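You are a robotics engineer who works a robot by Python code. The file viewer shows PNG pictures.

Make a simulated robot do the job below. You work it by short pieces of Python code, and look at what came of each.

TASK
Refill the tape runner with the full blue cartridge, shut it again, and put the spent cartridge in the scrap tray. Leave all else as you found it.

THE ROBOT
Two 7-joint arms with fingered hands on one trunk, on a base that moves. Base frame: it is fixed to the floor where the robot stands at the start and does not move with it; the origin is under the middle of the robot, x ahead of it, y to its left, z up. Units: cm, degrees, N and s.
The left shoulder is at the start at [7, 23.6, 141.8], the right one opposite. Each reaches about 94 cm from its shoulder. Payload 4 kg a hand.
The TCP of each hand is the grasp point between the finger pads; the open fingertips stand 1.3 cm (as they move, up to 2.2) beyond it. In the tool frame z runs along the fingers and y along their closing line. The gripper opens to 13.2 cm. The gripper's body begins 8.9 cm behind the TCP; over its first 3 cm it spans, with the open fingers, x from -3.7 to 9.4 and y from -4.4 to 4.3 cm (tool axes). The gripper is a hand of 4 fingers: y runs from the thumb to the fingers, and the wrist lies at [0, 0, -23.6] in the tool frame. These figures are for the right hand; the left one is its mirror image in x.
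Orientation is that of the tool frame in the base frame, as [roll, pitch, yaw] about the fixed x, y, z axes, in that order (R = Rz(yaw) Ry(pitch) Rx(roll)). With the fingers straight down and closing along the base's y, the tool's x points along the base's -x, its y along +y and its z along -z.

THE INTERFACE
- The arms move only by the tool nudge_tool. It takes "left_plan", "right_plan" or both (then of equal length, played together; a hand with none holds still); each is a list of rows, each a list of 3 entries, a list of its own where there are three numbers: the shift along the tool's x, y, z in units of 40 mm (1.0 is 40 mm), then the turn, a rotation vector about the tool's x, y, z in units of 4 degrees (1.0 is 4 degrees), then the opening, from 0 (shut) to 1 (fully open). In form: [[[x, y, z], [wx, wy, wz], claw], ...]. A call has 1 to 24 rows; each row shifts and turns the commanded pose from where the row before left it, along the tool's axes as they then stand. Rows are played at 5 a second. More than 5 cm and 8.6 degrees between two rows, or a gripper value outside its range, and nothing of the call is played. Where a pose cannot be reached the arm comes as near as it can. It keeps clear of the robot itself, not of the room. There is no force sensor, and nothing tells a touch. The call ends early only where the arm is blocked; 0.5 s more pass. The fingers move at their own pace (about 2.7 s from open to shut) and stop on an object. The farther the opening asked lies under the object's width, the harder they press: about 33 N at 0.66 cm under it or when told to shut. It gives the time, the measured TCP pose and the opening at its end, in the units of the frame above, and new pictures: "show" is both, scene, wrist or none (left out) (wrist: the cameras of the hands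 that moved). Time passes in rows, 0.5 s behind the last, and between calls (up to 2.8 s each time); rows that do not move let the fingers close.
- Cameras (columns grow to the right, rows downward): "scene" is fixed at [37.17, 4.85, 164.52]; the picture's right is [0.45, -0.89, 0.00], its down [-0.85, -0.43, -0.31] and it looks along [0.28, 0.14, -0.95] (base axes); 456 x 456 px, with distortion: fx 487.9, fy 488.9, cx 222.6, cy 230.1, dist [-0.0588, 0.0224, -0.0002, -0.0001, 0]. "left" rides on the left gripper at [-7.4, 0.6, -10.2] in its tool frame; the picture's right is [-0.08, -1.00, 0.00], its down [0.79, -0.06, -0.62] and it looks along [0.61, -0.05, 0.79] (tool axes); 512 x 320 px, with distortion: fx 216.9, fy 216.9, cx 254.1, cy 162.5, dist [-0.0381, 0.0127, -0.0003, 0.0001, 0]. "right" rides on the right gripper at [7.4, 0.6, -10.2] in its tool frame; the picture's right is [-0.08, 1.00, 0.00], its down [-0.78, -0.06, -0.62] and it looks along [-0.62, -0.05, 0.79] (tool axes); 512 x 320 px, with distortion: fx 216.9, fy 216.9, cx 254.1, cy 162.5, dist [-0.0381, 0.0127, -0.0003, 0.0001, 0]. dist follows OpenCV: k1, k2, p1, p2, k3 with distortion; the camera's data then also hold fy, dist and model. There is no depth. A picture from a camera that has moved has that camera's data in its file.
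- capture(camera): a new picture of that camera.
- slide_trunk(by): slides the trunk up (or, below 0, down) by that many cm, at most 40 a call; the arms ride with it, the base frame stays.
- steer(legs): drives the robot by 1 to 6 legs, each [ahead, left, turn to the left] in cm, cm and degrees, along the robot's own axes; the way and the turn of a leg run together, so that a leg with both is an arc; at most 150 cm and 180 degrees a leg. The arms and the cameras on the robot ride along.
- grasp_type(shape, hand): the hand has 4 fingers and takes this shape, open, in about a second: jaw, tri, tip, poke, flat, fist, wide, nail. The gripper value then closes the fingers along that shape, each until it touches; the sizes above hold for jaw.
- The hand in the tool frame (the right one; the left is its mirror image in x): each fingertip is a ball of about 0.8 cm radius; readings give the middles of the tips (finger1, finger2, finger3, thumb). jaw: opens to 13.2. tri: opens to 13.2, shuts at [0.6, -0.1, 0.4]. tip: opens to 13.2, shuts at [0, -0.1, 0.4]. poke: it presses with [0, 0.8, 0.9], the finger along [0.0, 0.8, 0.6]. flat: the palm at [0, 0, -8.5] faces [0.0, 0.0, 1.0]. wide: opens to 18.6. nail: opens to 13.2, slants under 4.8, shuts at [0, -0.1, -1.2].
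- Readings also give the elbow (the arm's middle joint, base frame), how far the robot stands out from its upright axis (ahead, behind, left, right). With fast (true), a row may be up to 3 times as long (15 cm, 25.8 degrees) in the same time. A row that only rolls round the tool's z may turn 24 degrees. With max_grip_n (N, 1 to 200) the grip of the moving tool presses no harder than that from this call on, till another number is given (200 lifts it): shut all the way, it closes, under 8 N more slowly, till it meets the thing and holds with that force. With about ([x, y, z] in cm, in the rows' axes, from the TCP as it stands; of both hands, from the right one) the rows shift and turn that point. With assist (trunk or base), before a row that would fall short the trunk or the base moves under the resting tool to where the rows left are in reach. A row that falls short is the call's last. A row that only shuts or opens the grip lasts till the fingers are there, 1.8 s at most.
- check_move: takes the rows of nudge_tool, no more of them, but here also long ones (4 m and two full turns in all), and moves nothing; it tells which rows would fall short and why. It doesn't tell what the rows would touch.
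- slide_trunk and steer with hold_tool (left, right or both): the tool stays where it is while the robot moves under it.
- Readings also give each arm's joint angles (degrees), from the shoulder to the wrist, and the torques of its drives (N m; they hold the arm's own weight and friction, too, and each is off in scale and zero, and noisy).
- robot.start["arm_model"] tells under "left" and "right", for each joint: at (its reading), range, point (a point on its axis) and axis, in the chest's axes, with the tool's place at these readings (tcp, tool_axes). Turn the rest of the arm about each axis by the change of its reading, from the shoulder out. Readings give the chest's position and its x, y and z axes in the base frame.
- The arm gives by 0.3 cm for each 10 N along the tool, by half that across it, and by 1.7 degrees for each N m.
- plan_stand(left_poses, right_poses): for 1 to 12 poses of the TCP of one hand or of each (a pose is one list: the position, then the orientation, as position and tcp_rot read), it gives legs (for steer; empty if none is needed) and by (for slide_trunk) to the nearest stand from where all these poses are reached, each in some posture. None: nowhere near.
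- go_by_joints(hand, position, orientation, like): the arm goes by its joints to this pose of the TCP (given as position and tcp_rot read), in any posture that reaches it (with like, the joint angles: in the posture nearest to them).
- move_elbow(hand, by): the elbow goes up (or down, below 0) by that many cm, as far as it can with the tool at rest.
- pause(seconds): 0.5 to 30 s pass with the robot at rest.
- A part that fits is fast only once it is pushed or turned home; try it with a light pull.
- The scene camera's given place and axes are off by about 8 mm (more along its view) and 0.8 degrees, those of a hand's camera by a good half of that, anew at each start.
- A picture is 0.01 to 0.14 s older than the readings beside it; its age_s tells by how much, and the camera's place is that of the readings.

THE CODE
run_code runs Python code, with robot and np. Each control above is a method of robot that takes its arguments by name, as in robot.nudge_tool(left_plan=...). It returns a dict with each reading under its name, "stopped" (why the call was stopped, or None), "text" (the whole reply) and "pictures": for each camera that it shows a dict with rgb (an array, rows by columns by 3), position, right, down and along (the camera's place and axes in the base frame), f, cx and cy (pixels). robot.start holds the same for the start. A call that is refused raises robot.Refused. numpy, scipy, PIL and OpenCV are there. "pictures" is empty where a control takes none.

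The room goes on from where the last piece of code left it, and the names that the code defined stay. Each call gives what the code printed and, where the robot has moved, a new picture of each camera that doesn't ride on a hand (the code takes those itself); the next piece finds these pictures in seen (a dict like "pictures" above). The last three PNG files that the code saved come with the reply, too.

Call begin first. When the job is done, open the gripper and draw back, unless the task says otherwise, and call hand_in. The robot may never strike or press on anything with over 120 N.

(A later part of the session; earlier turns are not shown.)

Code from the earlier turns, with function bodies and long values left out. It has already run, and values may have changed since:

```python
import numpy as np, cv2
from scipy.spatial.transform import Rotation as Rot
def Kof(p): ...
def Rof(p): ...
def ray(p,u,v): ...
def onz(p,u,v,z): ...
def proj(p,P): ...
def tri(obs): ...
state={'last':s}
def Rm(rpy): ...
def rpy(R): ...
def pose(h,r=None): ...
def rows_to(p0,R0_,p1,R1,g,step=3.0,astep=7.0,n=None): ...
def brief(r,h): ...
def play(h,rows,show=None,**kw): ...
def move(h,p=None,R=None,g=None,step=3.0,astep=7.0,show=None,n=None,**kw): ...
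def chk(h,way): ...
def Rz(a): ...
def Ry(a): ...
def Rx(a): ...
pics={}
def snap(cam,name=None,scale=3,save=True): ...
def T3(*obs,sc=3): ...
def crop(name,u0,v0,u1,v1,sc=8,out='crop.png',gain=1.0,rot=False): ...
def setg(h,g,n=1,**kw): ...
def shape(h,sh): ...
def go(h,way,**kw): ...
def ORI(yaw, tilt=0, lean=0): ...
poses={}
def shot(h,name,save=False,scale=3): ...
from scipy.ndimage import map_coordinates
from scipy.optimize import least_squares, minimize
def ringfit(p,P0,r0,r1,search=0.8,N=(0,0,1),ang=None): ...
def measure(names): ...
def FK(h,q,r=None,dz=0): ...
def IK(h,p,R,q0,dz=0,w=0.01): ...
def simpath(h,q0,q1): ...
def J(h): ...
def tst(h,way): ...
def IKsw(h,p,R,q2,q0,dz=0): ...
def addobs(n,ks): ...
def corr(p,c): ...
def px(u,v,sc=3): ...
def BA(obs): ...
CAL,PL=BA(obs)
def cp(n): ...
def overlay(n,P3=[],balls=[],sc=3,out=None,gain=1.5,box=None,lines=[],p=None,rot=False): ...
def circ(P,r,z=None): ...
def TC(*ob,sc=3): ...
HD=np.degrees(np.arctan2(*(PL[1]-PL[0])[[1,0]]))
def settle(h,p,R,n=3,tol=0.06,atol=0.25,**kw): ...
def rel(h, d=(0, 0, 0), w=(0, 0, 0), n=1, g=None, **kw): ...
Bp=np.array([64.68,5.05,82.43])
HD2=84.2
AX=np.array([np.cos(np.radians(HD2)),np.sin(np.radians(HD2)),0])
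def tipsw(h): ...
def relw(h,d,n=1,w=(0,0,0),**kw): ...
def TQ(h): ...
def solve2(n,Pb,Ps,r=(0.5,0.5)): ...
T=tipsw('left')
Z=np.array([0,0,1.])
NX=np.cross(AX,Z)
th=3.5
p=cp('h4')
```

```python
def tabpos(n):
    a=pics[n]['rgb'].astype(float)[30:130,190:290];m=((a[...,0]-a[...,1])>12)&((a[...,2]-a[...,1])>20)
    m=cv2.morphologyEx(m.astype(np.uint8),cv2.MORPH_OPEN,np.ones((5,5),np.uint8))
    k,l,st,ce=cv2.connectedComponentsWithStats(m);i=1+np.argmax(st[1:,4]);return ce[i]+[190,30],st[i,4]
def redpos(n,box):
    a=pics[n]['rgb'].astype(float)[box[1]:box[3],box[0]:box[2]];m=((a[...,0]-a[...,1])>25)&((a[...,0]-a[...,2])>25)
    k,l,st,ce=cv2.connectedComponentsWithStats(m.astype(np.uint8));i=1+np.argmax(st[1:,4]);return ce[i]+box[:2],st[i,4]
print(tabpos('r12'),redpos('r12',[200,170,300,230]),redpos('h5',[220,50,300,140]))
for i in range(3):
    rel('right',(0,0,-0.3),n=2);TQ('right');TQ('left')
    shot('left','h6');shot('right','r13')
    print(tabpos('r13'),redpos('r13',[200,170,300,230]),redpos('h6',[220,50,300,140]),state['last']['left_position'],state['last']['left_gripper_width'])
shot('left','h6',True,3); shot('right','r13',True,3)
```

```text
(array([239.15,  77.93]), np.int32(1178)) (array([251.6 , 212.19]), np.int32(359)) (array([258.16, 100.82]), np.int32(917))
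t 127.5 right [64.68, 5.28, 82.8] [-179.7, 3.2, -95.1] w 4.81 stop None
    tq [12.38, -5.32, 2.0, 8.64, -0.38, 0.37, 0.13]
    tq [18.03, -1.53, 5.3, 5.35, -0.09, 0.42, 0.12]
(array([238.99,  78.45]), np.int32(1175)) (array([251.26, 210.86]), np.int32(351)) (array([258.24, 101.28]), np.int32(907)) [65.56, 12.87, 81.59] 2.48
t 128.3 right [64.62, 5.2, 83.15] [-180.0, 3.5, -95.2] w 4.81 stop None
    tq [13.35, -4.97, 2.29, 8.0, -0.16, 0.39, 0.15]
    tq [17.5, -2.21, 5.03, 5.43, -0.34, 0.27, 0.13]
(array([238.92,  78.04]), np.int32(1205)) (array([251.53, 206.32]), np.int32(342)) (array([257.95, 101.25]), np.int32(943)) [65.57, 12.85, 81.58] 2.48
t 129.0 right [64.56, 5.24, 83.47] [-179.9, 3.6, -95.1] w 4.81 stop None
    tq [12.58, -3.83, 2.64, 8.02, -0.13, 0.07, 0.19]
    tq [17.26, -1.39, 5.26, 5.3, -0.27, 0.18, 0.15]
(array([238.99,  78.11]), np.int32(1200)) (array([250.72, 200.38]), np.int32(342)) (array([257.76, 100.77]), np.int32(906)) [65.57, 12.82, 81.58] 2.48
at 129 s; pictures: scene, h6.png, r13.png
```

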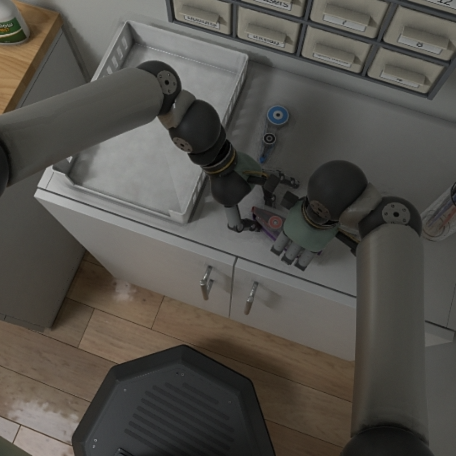

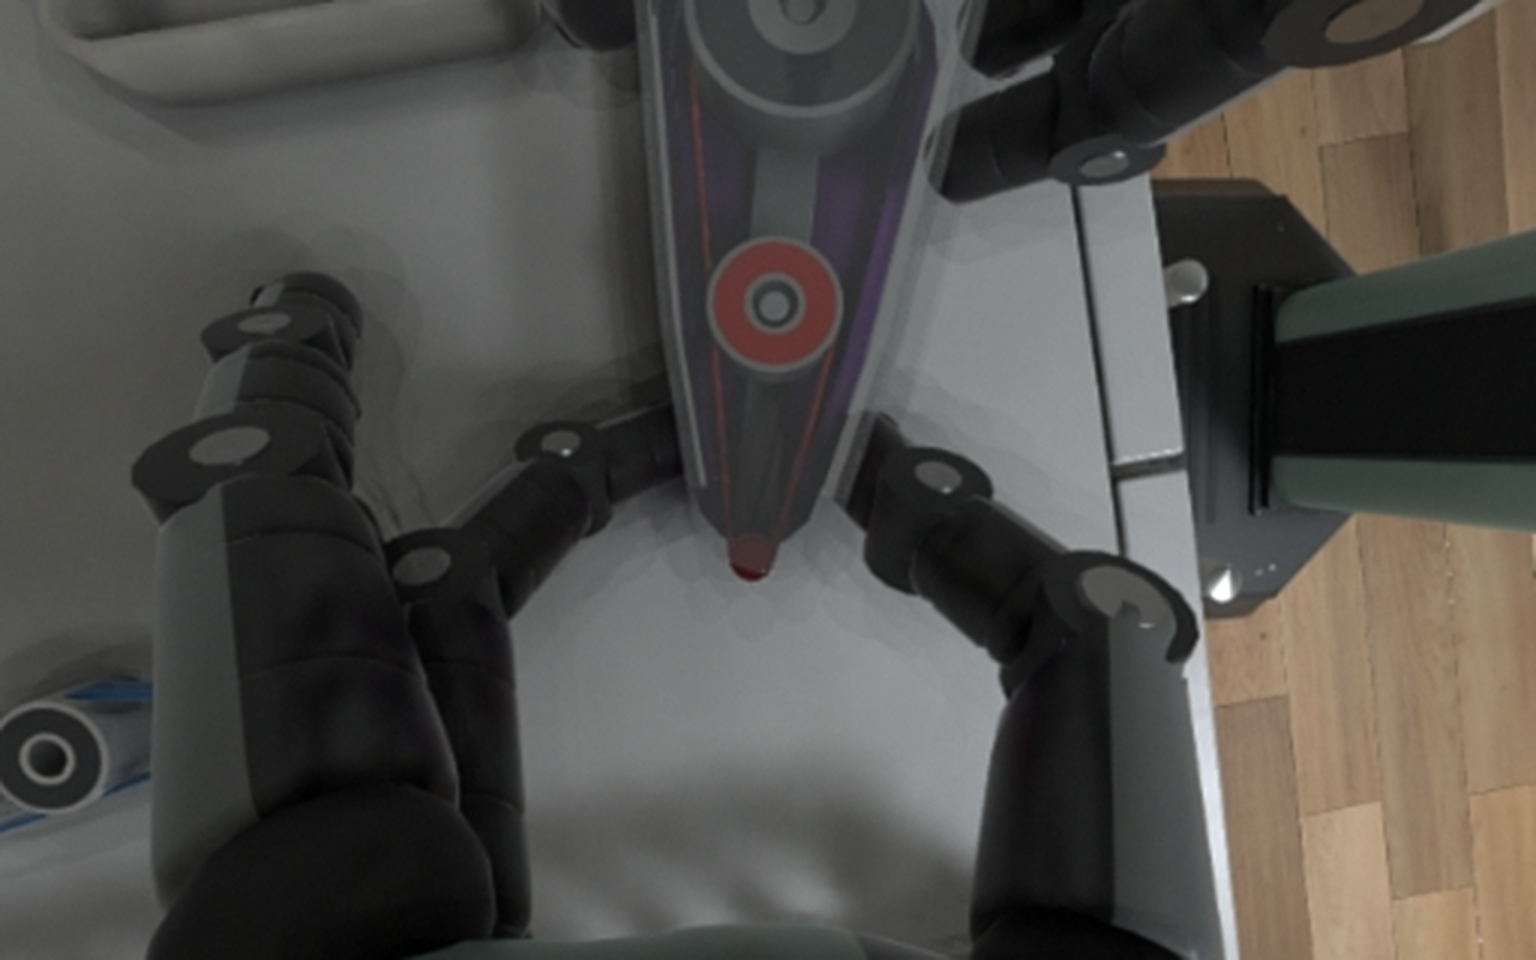

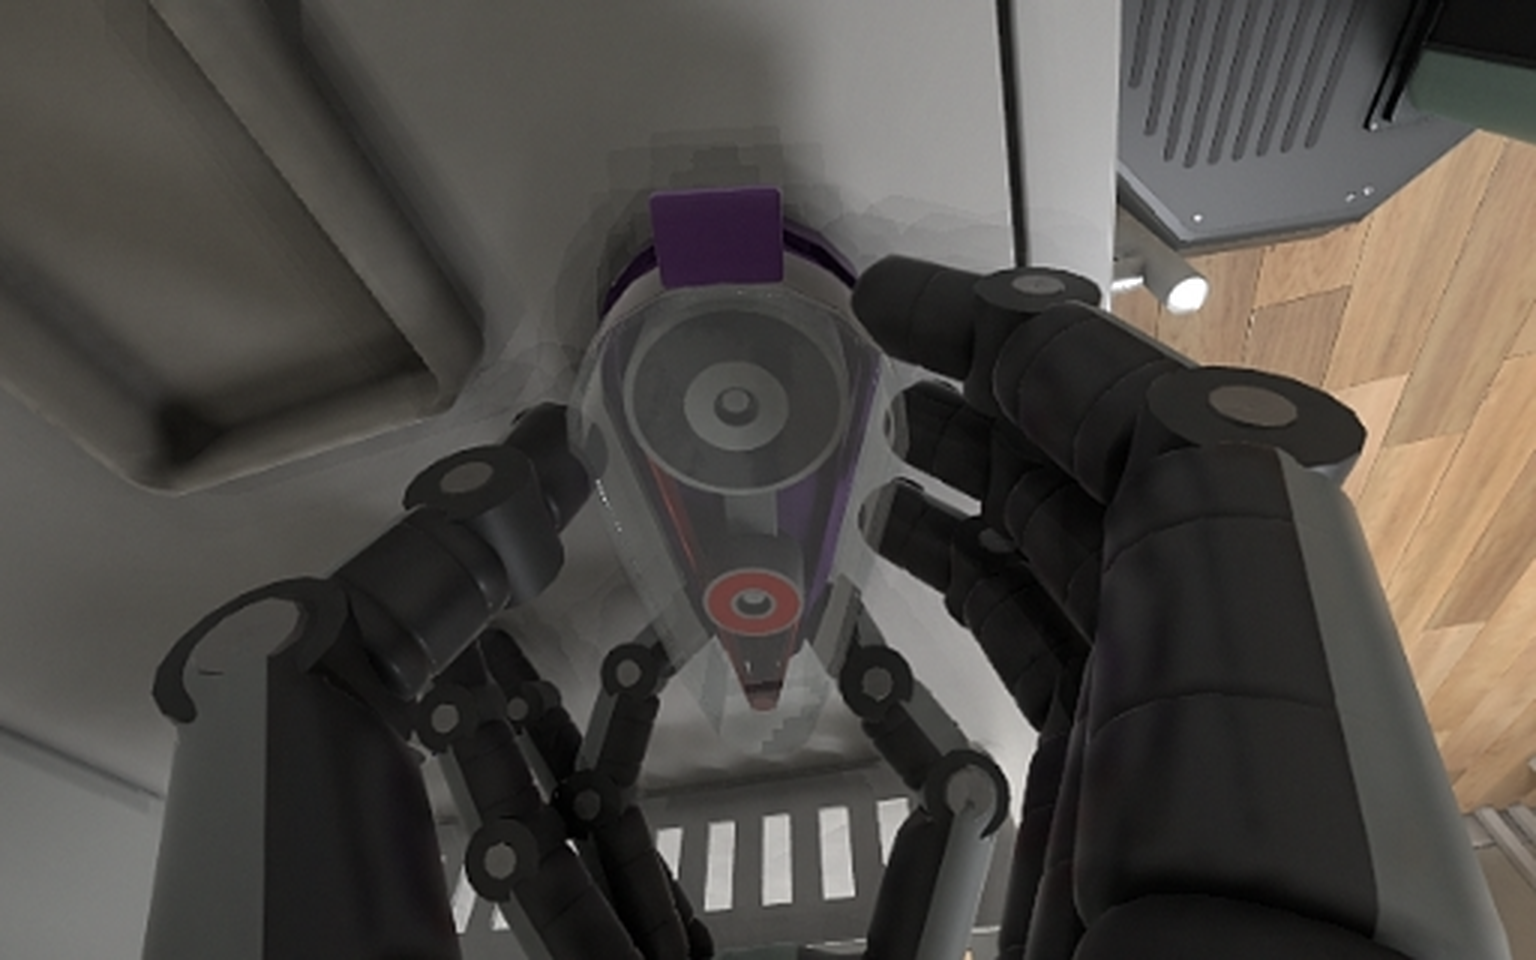

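```python
rel('right',(0,0,-2.2),n=5)
shot('left','h7',True,3)
Ppark=np.array([66.0,-12.0,81.5]);Opark=ORI(88,0)
r=go('right',[([64.8,-1,85.8],ORI(85,0)),(Ppark+[0,0,3.5],Opark)],step=2);J('right')
shot('right','r14',True,3);shot('left','h8',True,3)
```

```text
t 130.3 right [64.57, 4.99, 85.65] [-179.9, 3.6, -95.1] w 4.81 stop None
t 131.5 right [64.7, -1.02, 85.84] [-180.0, -0.3, -95.2] w 4.81 stop None
t 133.9 right [66.07, -11.76, 84.91] [-179.6, 0.0, -92.0] w 4.81 stop None
   joints [16.9, 7.2, -0.3, 71.0, -71.2, -82.5, -108.7] elbow [35.03, -18.07, 113.86]
at 134 s; pictures: scene, h7.png, r14.png, h8.png
```

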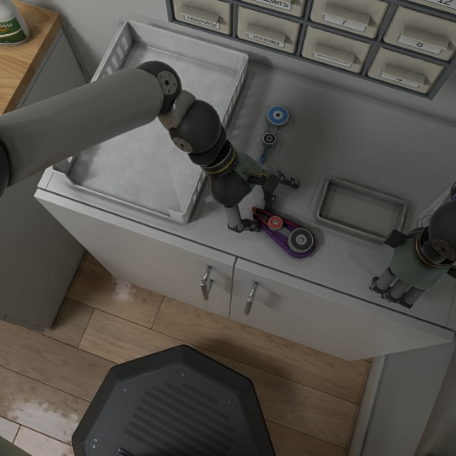

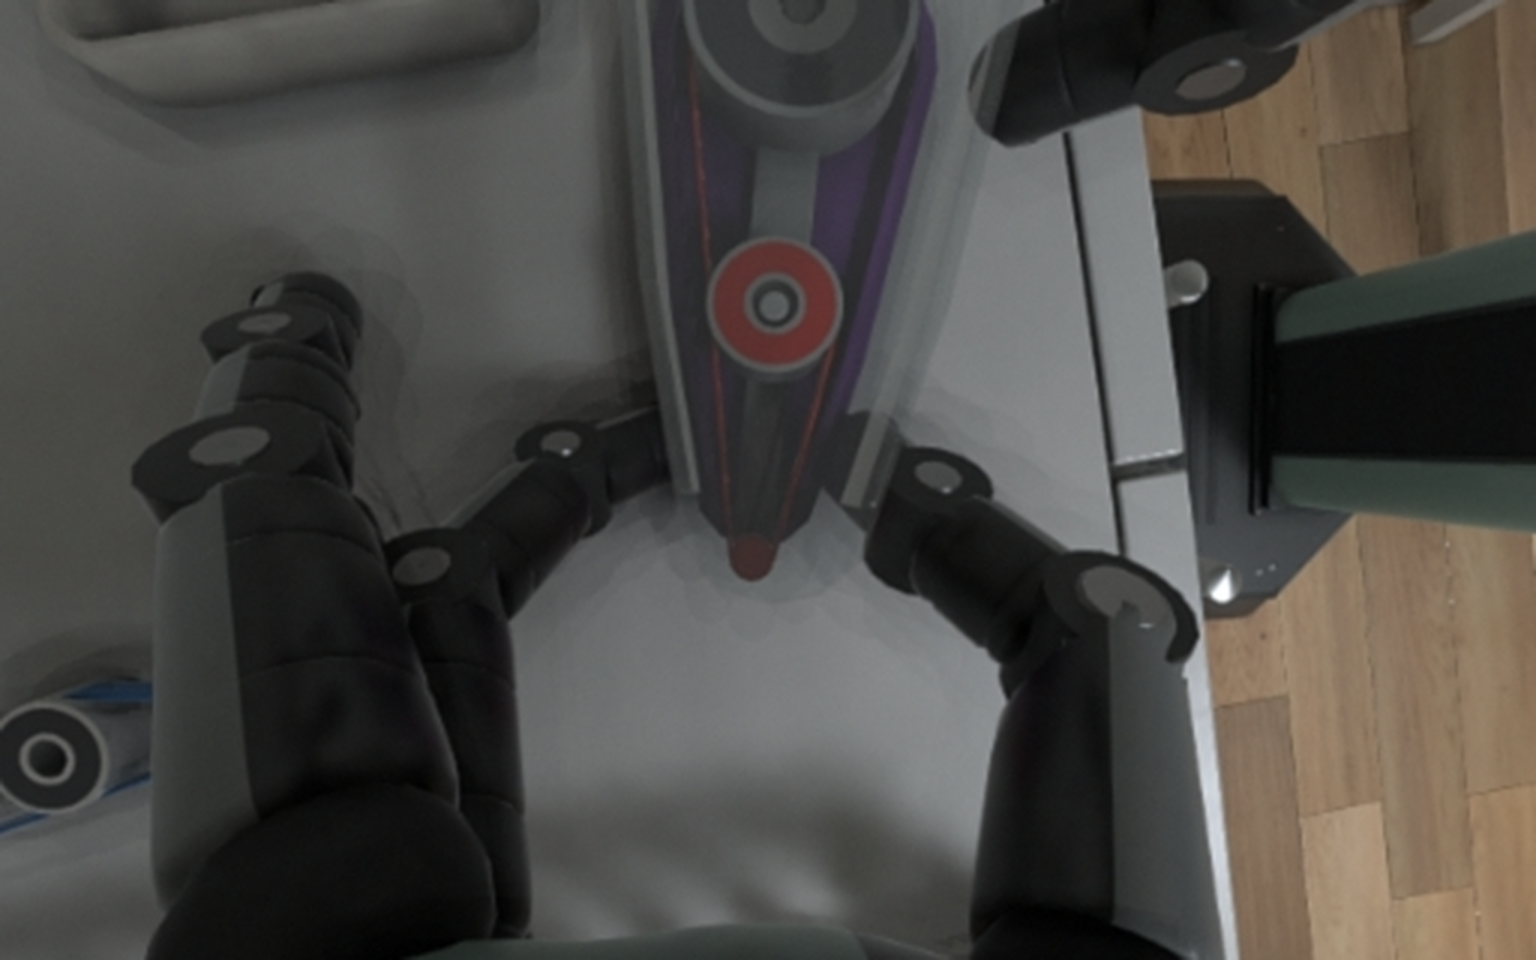

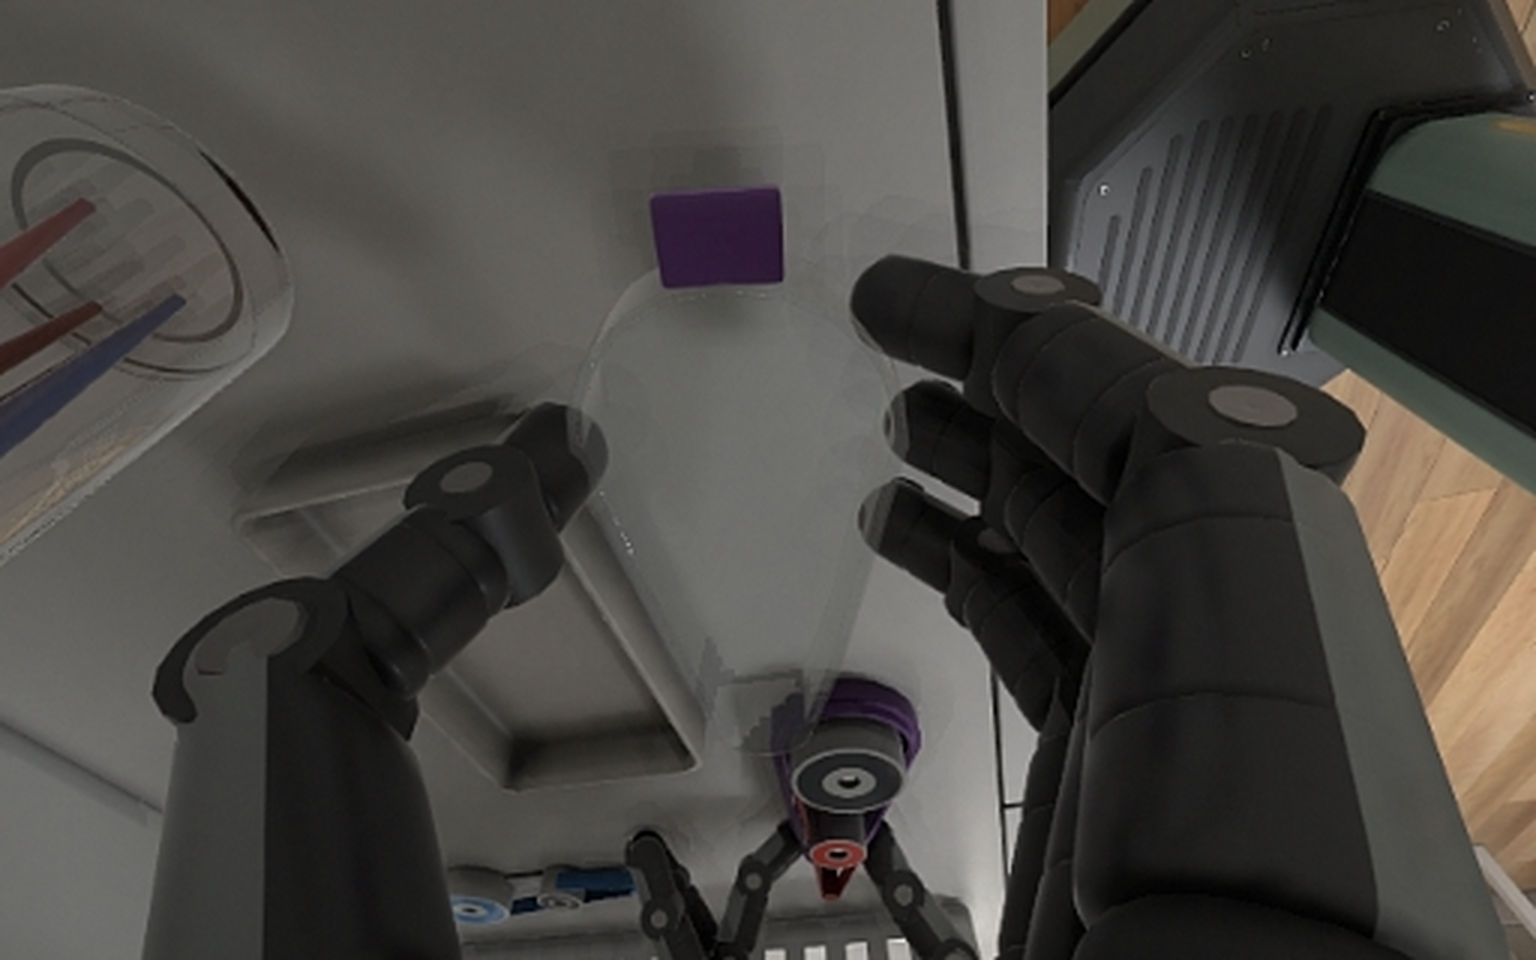

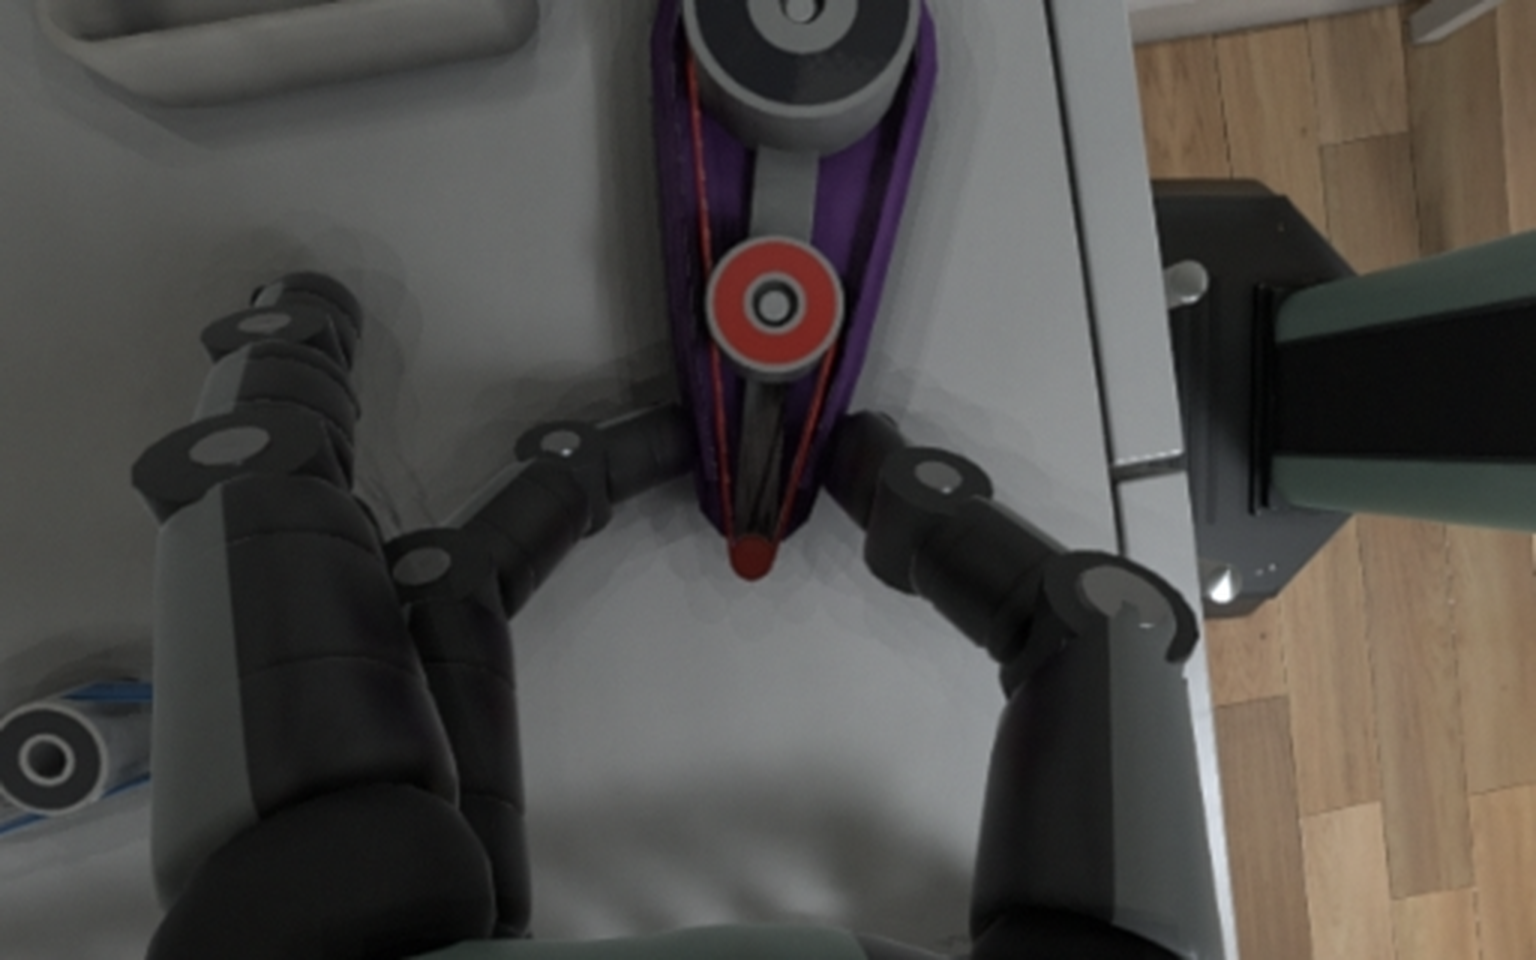

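```python
Ppark=np.array([65.4,-12.0,81.5])
setg('right',0.0,n=1,max_grip_n=12)
r=go('right',[(Ppark+[0,0,0.8],Opark)],step=1);J('right');TQ('right')
for dz in (0.4,0.2,0.15,0.15):
    relw('right',(0,0,-dz),n=2);TQ('right');shot('right','r15');print('    ',tabpos('r15'))
shot('right','r15',True,2)
```

```text
right g 0.0 w 4.8 [[2.33, 2.67, 0.47], [0.01, 3.45, 0.53], [-2.29, 2.88, 0.45], [-0.02, -3.55, 0.27]] [66.09, -11.91, 84.92] None
t 135.7 right [65.32, -12.06, 82.24] [179.9, 0.4, -92.0] w 4.89 stop None
   joints [16.3, 10.9, -6.9, 68.6, -64.2, -75.8, -110.8] elbow [34.66, -19.77, 114.13]
    tq [12.62, 3.27, 3.56, 8.08, -0.13, 0.11, 0.24]
t 136.3 right [65.41, -12.05, 81.87] [-180.0, 0.5, -92.0] w 4.89 stop None
    tq [13.14, 3.57, 3.17, 8.12, 0.03, 0.1, 0.18]
     (array([238.41,  78.57]), np.int32(1209))
t 136.9 right [65.33, -12.0, 81.76] [-180.0, 0.5, -91.9] w 4.86 stop None
    tq [12.68, 3.47, 3.17, 7.81, 0.0, 0.08, 0.15]
     (array([237.98,  78.72]), np.int32(1178))
t 137.5 right [65.34, -11.85, 81.5] [-180.0, 0.5, -92.0] w 4.83 stop None
    tq [12.43, 3.52, 3.33, 8.25, 0.03, 0.11, 0.25]
     (array([237.96,  78.58]), np.int32(1149))
t 138.3 right [65.52, -11.93, 81.62] [-179.9, 0.5, -92.0] w 4.83 stop None
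    tq [11.25, 3.12, 3.03, 7.13, -0.06, 0.21, 0.22]
     (array([238.26,  78.67]), np.int32(1167))
at 138 s; pictures: scene, r15.png
```

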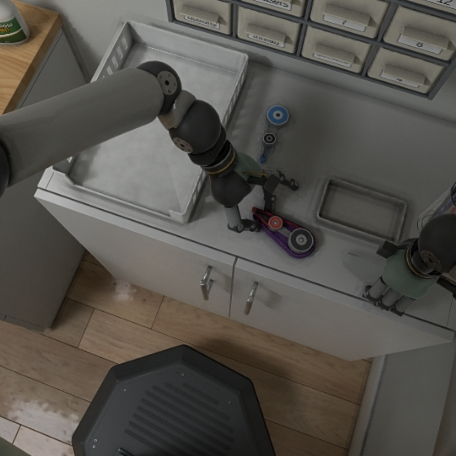

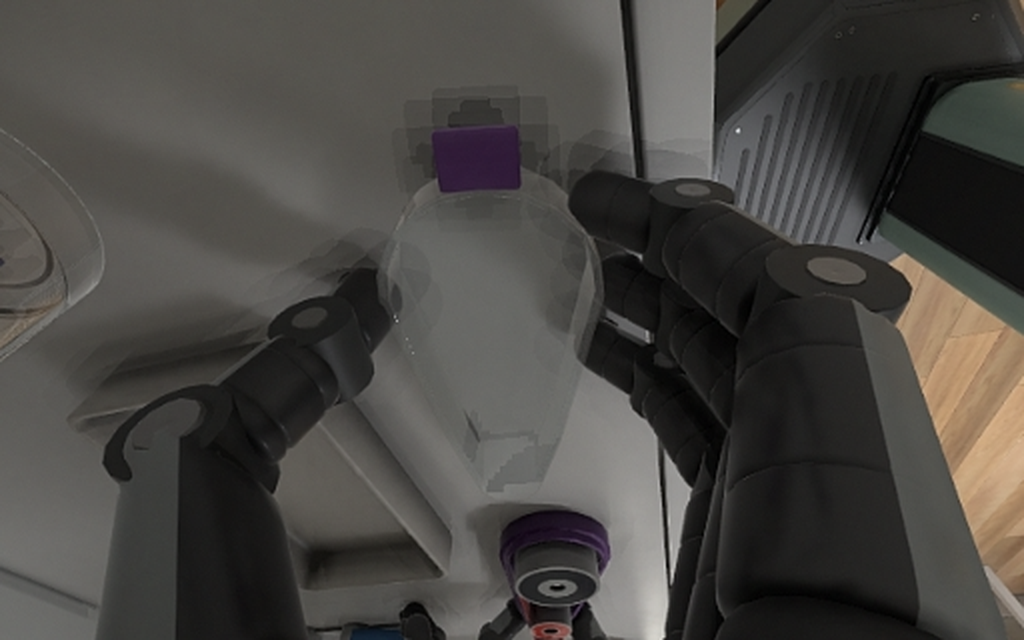

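```python
relw('right',(0,0,0.1))
setg('right',0.53,n=3); shot('right','r16',True,2); print(tabpos('r16'))
PLID=pose('right');print(PLID[0],rpy(PLID[1]))
relw('right',(0,0,3.5),n=4)
Rp=Rot.from_rotvec(NX*np.radians(3.5)).as_matrix()
Oc=Rp@ORI(HD2,0)
r=go('right',[([64.7,4.6,85.3],Oc)],step=2);J('right')
shot('right','r17',True,3)
```

```text
t 138.8 right [65.5, -11.97, 81.64] [-180.0, 0.5, -92.0] w 4.83 stop None
right g 0.53 w 7.05 [[2.39, 4.31, 0.47], [-0.1, 4.27, 0.45], [-2.35, 4.3, 0.52], [0.02, -4.52, 0.48]] [65.52, -11.98, 81.63] None
(array([239.48,  79.13]), np.int32(1168))
[ 65.52 -11.98  81.63] [-180.     0.5  -92. ]
t 141.9 right [65.3, -11.82, 84.91] [-180.0, 0.5, -92.0] w 7.03 stop None
t 144.2 right [64.79, 4.62, 85.22] [179.7, 3.1, -95.8] w 7.03 stop None
   joints [17.1, -2.5, -14.4, 70.6, -58.4, -84.2, -101.4] elbow [35.05, -11.3, 113.86]
at 144 s; pictures: scene, r16.png, r17.png
```

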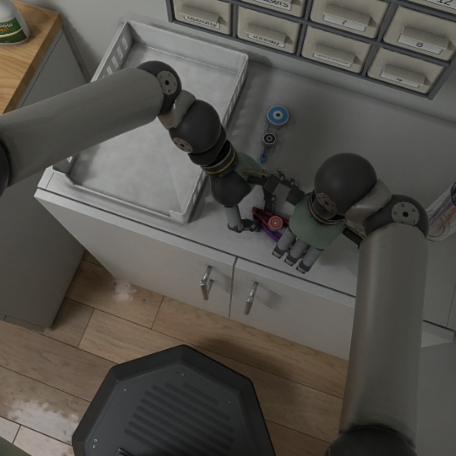

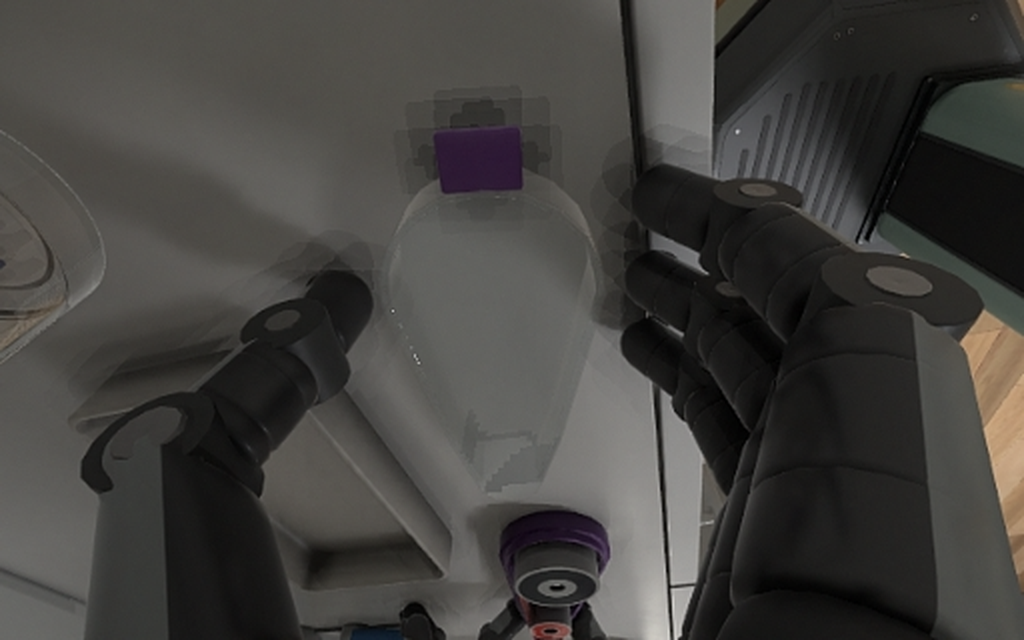

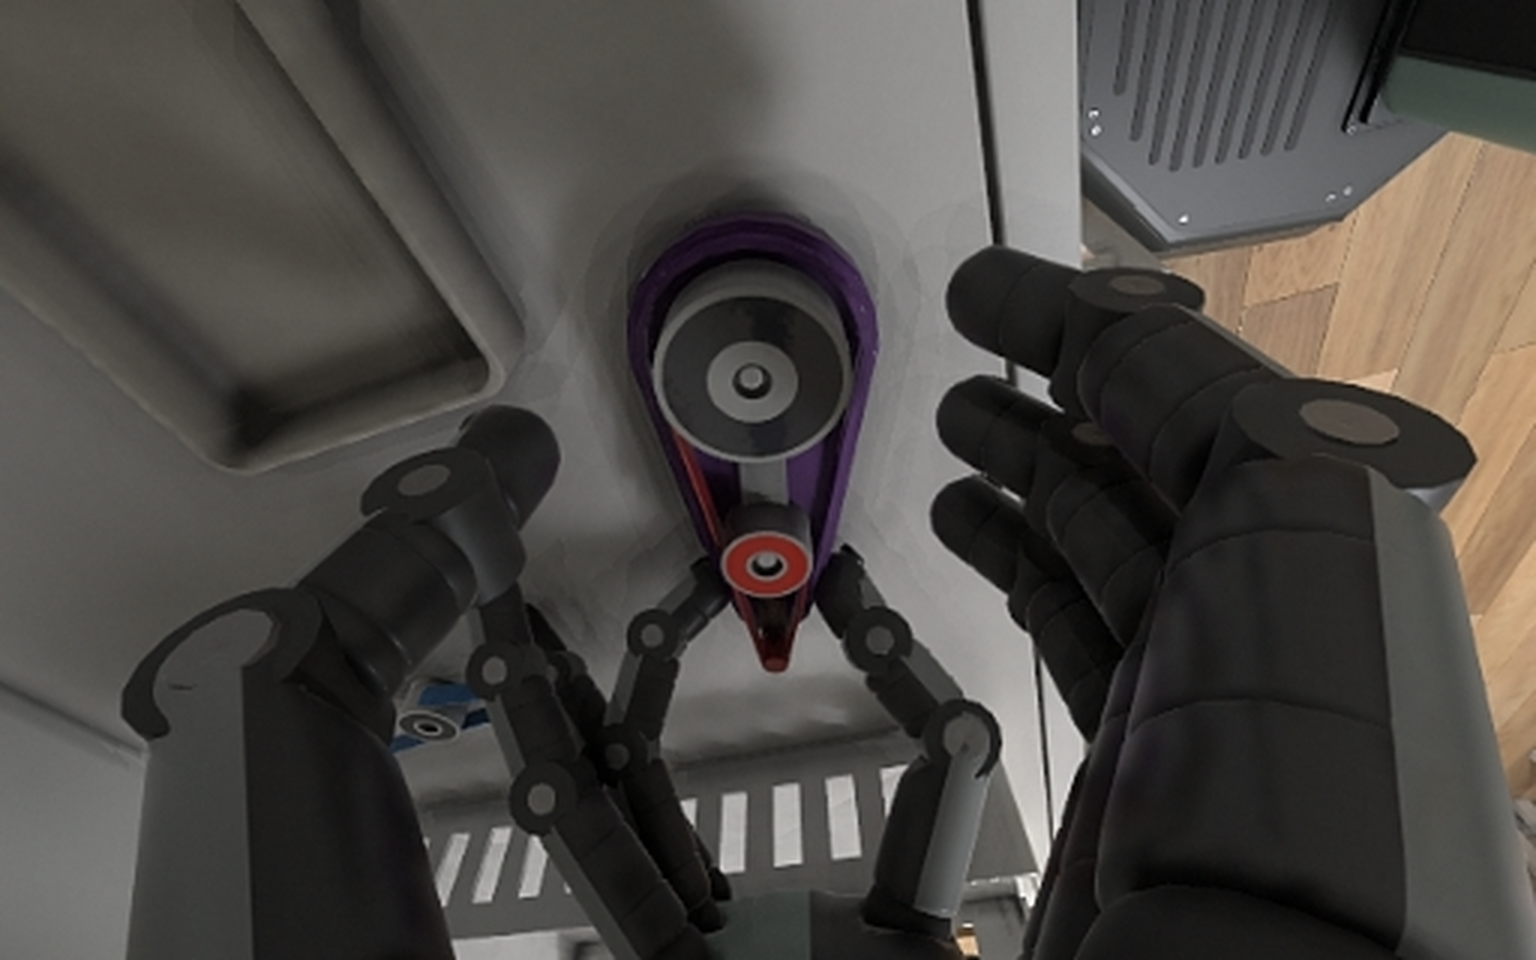

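```python
DS=5.40
RINGS=[(0,1.92,+1),(0,0.97,-1),(DS,1.08,+1),(DS,0.56,-1)]  # centre s, radius, sign of outward brightness step
def rays(p,uv):
    n=cv2.undistortPoints(np.array(uv,float).reshape(-1,1,2),Kof(p),np.array(p['dist'],float))[:,0]
    d=np.c_[n,np.ones(len(n))]@Rof(p).T; return d
def ring_edges(p,P,R,rings,win,kind):
    img=p['rgb'].astype(float); out=[]
    for j,(s0,r,sg) in enumerate(rings):
        ch=img[...,0] if (kind=='blue' and s0==0) else img[...,1]
        th=np.linspace(0,2*np.pi,72 if r>1.5 else 36,endpoint=False); dr=np.linspace(-win,win,41)
        loc=np.stack([s0+(r+dr)[None]*np.cos(th)[:,None],(r+dr)[None]*np.sin(th)[:,None],np.zeros((len(th),41))],-1)
        uv=proj(p,loc.reshape(-1,3)@R.T+P).reshape(len(th),41,2)
        ok=(uv[...,0].min(1)>1)&(uv[...,0].max(1)<510)&(uv[...,1].min(1)>1)&(uv[...,1].max(1)<318)
        v=map_coordinates(ch,[uv[...,1],uv[...,0]],order=3,mode='nearest')
        g=np.gradient(v,axis=1)*sg; mx=g.max(1); med=np.median(mx[ok]) if ok.any() else 0
        for i in range(len(th)):
            k=g[i].argmax()
            if not ok[i] or k<2 or k>38 or mx[i]<0.4*med: continue
            w=np.clip(g[i]-0.6*mx[i],0,None); w[np.abs(np.arange(41)-k)>12]=0
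            kk=(w*np.arange(41)).sum()/w.sum(); out.append((j,np.interp(kk,np.arange(41),uv[i,:,0]),np.interp(kk,np.arange(41),uv[i,:,1])))
    return np.array(out)
def ring_res(p,E,P,R,rings):
    d=rays(p,E[:,1:]);o=p['position'];N=R[:,2];X=o+d*(((P-o)@N)/(d@N))[:,None];L=(X-P)@R
    rg=np.array(rings)[E[:,0].astype(int)];return np.hypot(L[:,0]-rg[:,0],L[:,1])-rg[:,1]
def fitcart(ps,P,R,kind='red',rings=None,tiltsd=3.0,verbose=True):
    rings=rings or RINGS; P=np.array(P,float);R0_=R.copy()
    if not isinstance(ps,list): ps=[ps]
    # coarse start by radial symmetry
    a=ringfit(ps[0],P,0.5,2.0,0.6,N=R[:,2])[1];b=ringfit(ps[0],a+DS*R[:,0],0.45,1.15,0.5,N=R[:,2])[1]
    ex=(b-a)/np.linalg.norm(b-a);R=np.c_[ex,np.cross(R[:,2],ex),R[:,2]];P=a;R0_=R.copy();x=np.zeros(6)
    for win in (0.2,0.16,0.16):
        Es=[ring_edges(p,P+x[:3],R0_@Rot.from_rotvec(np.radians(x[3:])).as_matrix(),rings,win,kind) for p in ps]
        f=lambda x:np.r_[np.concatenate([ring_res(p,E,P+x[:3],R0_@Rot.from_rotvec(np.radians(x[3:])).as_matrix(),rings) for p,E in zip(ps,Es)])/0.02,x[3:5]/tiltsd]
        o=least_squares(f,x,loss='soft_l1');x=o.x
    P=P+x[:3];R=R0_@Rot.from_rotvec(np.radians(x[3:])).as_matrix()
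    if verbose:
        for p,E in zip(ps,Es):
            rs=ring_res(p,E,P,R,rings);print('   ring res',[(int((E[:,0]==j).sum()),round(float(np.median(rs[E[:,0]==j])),3)) for j in range(len(rings)) if (E[:,0]==j).any()],'sd',rs.std().round(3))
        print('   P',P,'small',P+DS*R[:,0],'rpy',rpy(R))
    return P,R
for n,kind,P,hd in [('a3','red',PL[0],HD),('l3','red',PL[0],HD),('r3','red',PL[0],HD),('l7','blue',PL[2],188),('a2','blue',PL[2],188),('l0','blue',PL[2],188)]:
    print(n);fitcart(cp(n),P,Rz(hd),kind,tiltsd=0.1)
print('r17');Pc,Rc=fitcart(cp('r17'),[64.7,5.05,82.6],Rp@Rz(HD2))
```

```text
a3
   ring res [(72, -0.008), (36, -0.007), (36, -0.028), (36, -0.0)] sd 0.015
   P [65.64  9.98 82.28] small [66.15 15.36 82.3 ] rpy [ 0.   -0.19 84.6 ]
l3
   ring res [(72, -0.006), (36, -0.004), (36, -0.028), (36, -0.003)] sd 0.013
   P [65.53 10.01 82.28] small [66.04 15.38 82.29] rpy [-0.02 -0.16 84.57]
r3
   ring res [(72, -0.001), (36, -0.01), (34, -0.011), (36, -0.009)] sd 0.014
   P [65.53 10.1  82.24] small [66.03 15.48 82.28] rpy [ 0.01 -0.41 84.74]
l7
   ring res [(72, -0.014), (36, 0.002), (36, -0.025), (36, -0.005)] sd 0.014
   P [85.76 19.3  81.48] small [80.41 18.56 81.48] rpy [   0.06    0.02 -172.04]
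a2
   ring res [(72, -0.022), (36, 0.011), (36, -0.04), (36, 0.043)] sd 0.034
   P [85.97 19.44 81.16] small [80.62 18.69 81.14] rpy [   0.18    0.17 -172.07]
l0
   ring res [(72, -0.018), (36, 0.003), (36, -0.031), (36, 0.02)] sd 0.021
   P [85.78 19.3  81.56] small [80.43 18.55 81.56] rpy [   0.06    0.04 -172.06]
r17
   ring res [(72, 0.001), (36, -0.002), (36, -0.013), (36, -0.016)] sd 0.012
   P [64.7   4.95 82.51] small [65.36 10.29 82.9 ] rpy [ 0.97 -4.14 83.  ]
at 144 s; pictures: none, as the robot has not moved
```

```python
RINGS=[(0,1.91,+1),(0,0.965,-1),(DS,1.06,+1),(DS,0.555,-1)]
G=np.array([[-1,0,0],[0,1,0],[0,0,-1.]]).T   # tool axes in cartridge frame (right hand, camera at the heel)
def intool(n,P,R):
    _,Pt_,Rt=poses[n]; return Rt.T@(P-Pt_),Rt.T@R
def servo(h,dP,dR=None,n=2,**kw):
    # dP world shift, dR world rotation about the TCP
    w=np.zeros(3) if dR is None else np.degrees(Rot.from_matrix(dR).as_rotvec())
    return relw(h,dP,n=n,w=w,**kw)
Pc,Rc=fitcart(cp('r17'),Pc,Rc,tiltsd=1)
Rc=Rz(83.2)@Ry(-3.8)
setg('right',0.47)
P0,R0_=pose('right');servo('right',Pc+Rc[:,2]*1.2-P0,Rc@G@R0_.T,n=3)
shot('right','r18',True,3);Pc,Rc2=fitcart(cp('r18'),Pc,Rc,tiltsd=1);a,b=intool('r18',Pc,Rc2);print(a,rpy(G.T@b))
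```

```text
ring res [(72, 0.001), (36, -0.003), (36, 0.004), (36, -0.011)] sd 0.011
   P [64.69  4.9  82.58] small [65.35 10.25 82.94] rpy [ 0.94 -3.85 82.98]
right g 0.47 w 6.09 [[2.27, 3.86, 0.44], [0.01, 3.84, 0.54], [-2.28, 3.92, 0.52], [0.0, -3.94, 0.31]] [64.79, 4.6, 85.21] None
t 146.4 right [64.58, 4.68, 83.74] [-179.9, 3.8, -96.9] w 6.22 stop None
   ring res [(72, 0.0), (36, -0.004), (35, 0.008), (36, -0.012)] sd 0.013
   P [64.65  4.85 82.56] small [65.3  10.2  82.91] rpy [ 0.88 -3.72 83.05]
[-0.09 -0.04  1.19] [ 0.98  0.08 -0.05]
at 146 s; pictures: scene, r18.png
```

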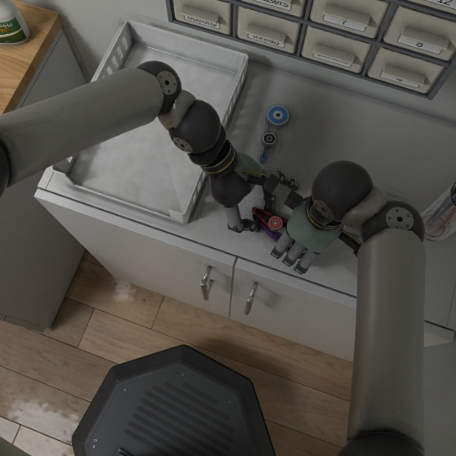

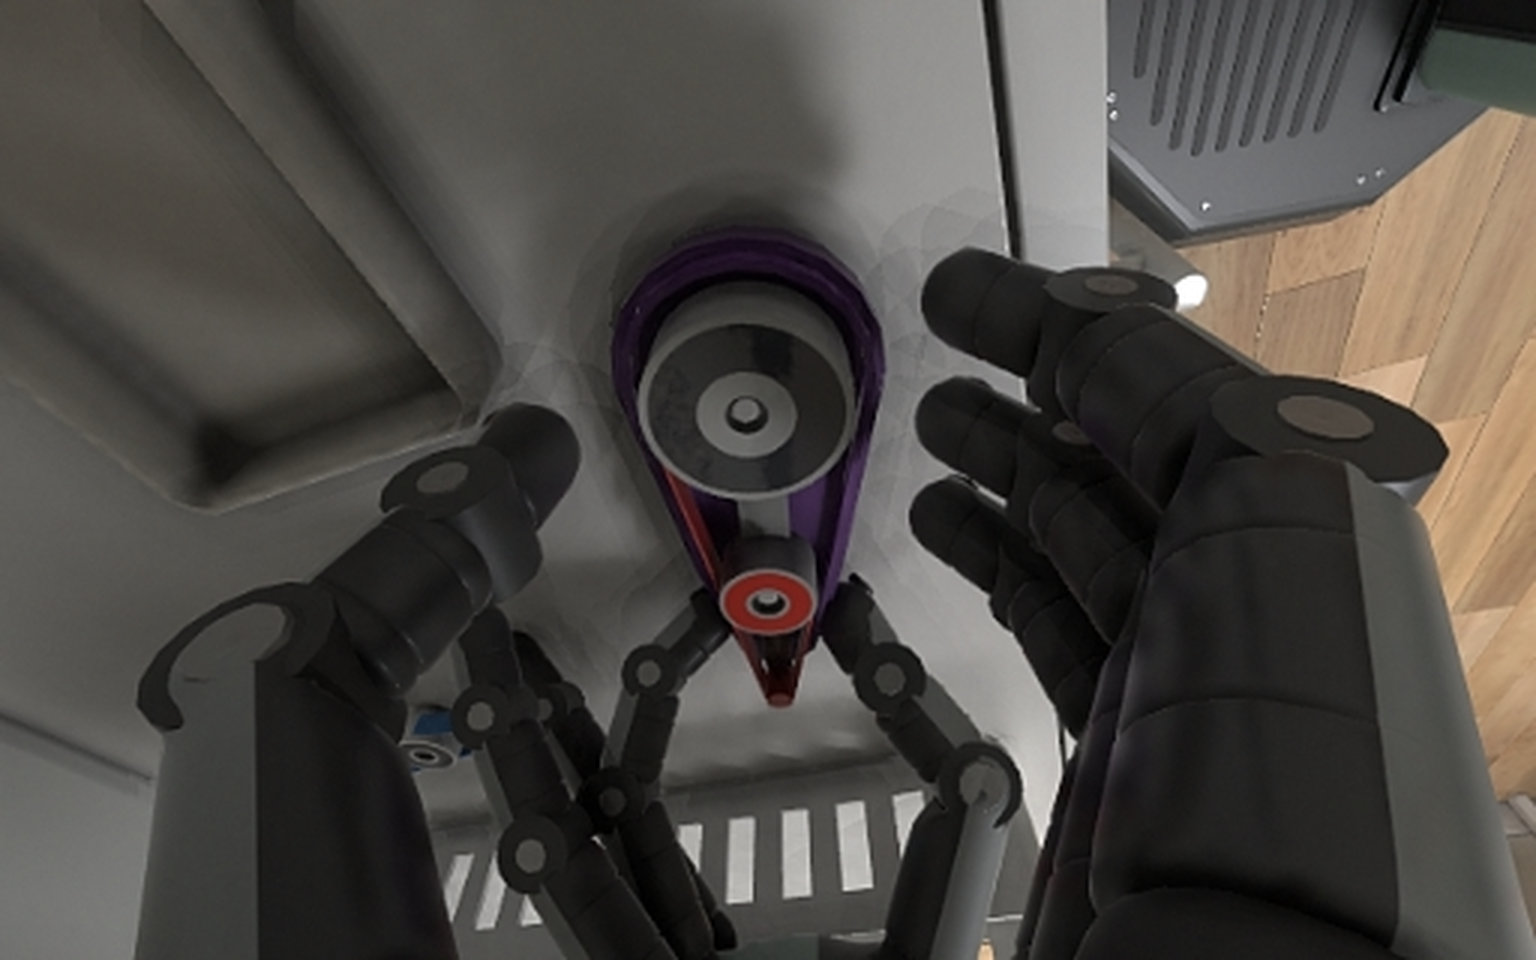

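```python
rel('right',(-0.09,0.04,1.0),n=4);TQ('right')
shot('right','r19');Pc,Rc2=fitcart(cp('r19'),Pc,Rc,tiltsd=1);a,b=intool('r19',Pc,Rc2);print(a,rpy(G.T@b))
if np.abs(a-[0,-0.08,0.2]).max()>0.08: rel('right',a-[0,-0.08,0.2],n=1)
setg('right',0.0,n=10,max_grip_n=15);TQ('right')
shot('right','r20',True,3);Pc,Rc2=fitcart(cp('r20'),Pc,Rc,tiltsd=1);a,b=intool('r20',Pc,Rc2);print(a,rpy(G.T@b))
shot('left','h9',True,2)
```

```text
t 147.6 right [64.71, 4.99, 82.81] [180.0, 3.7, -96.8] w 6.22 stop None
    tq [12.83, -3.06, 2.96, 8.52, -0.12, 0.16, 0.15]
   ring res [(72, 0.0), (36, -0.005), (35, 0.006), (36, -0.019)] sd 0.012
   P [64.7   4.84 82.49] small [65.35 10.18 82.85] rpy [ 0.78 -3.8  83.05]
[ 0.17 -0.    0.31] [ 0.77 -0.1  -0.15]
t 148.1 right [64.45, 4.58, 82.76] [180.0, 3.7, -96.7] w 6.22 stop None
right g 0.0 w 3.39 [[2.33, 1.7, 0.49], [0.01, 2.63, 0.51], [-2.35, 2.35, 0.47], [0.02, -2.89, 0.3]] [64.44, 4.58, 82.77] None
    tq [13.18, -3.32, 2.32, 8.48, 0.02, 0.32, 0.21]
   ring res [(70, 0.001), (36, -0.006), (36, 0.009), (36, -0.016)] sd 0.014
   P [64.61  4.8  82.42] small [65.32 10.14 82.78] rpy [-0.35 -3.84 82.39]
[-0.21 -0.14  0.36] [-0.6  -0.14 -0.8 ]
at 151 s; pictures: scene, r20.png, h9.png
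```

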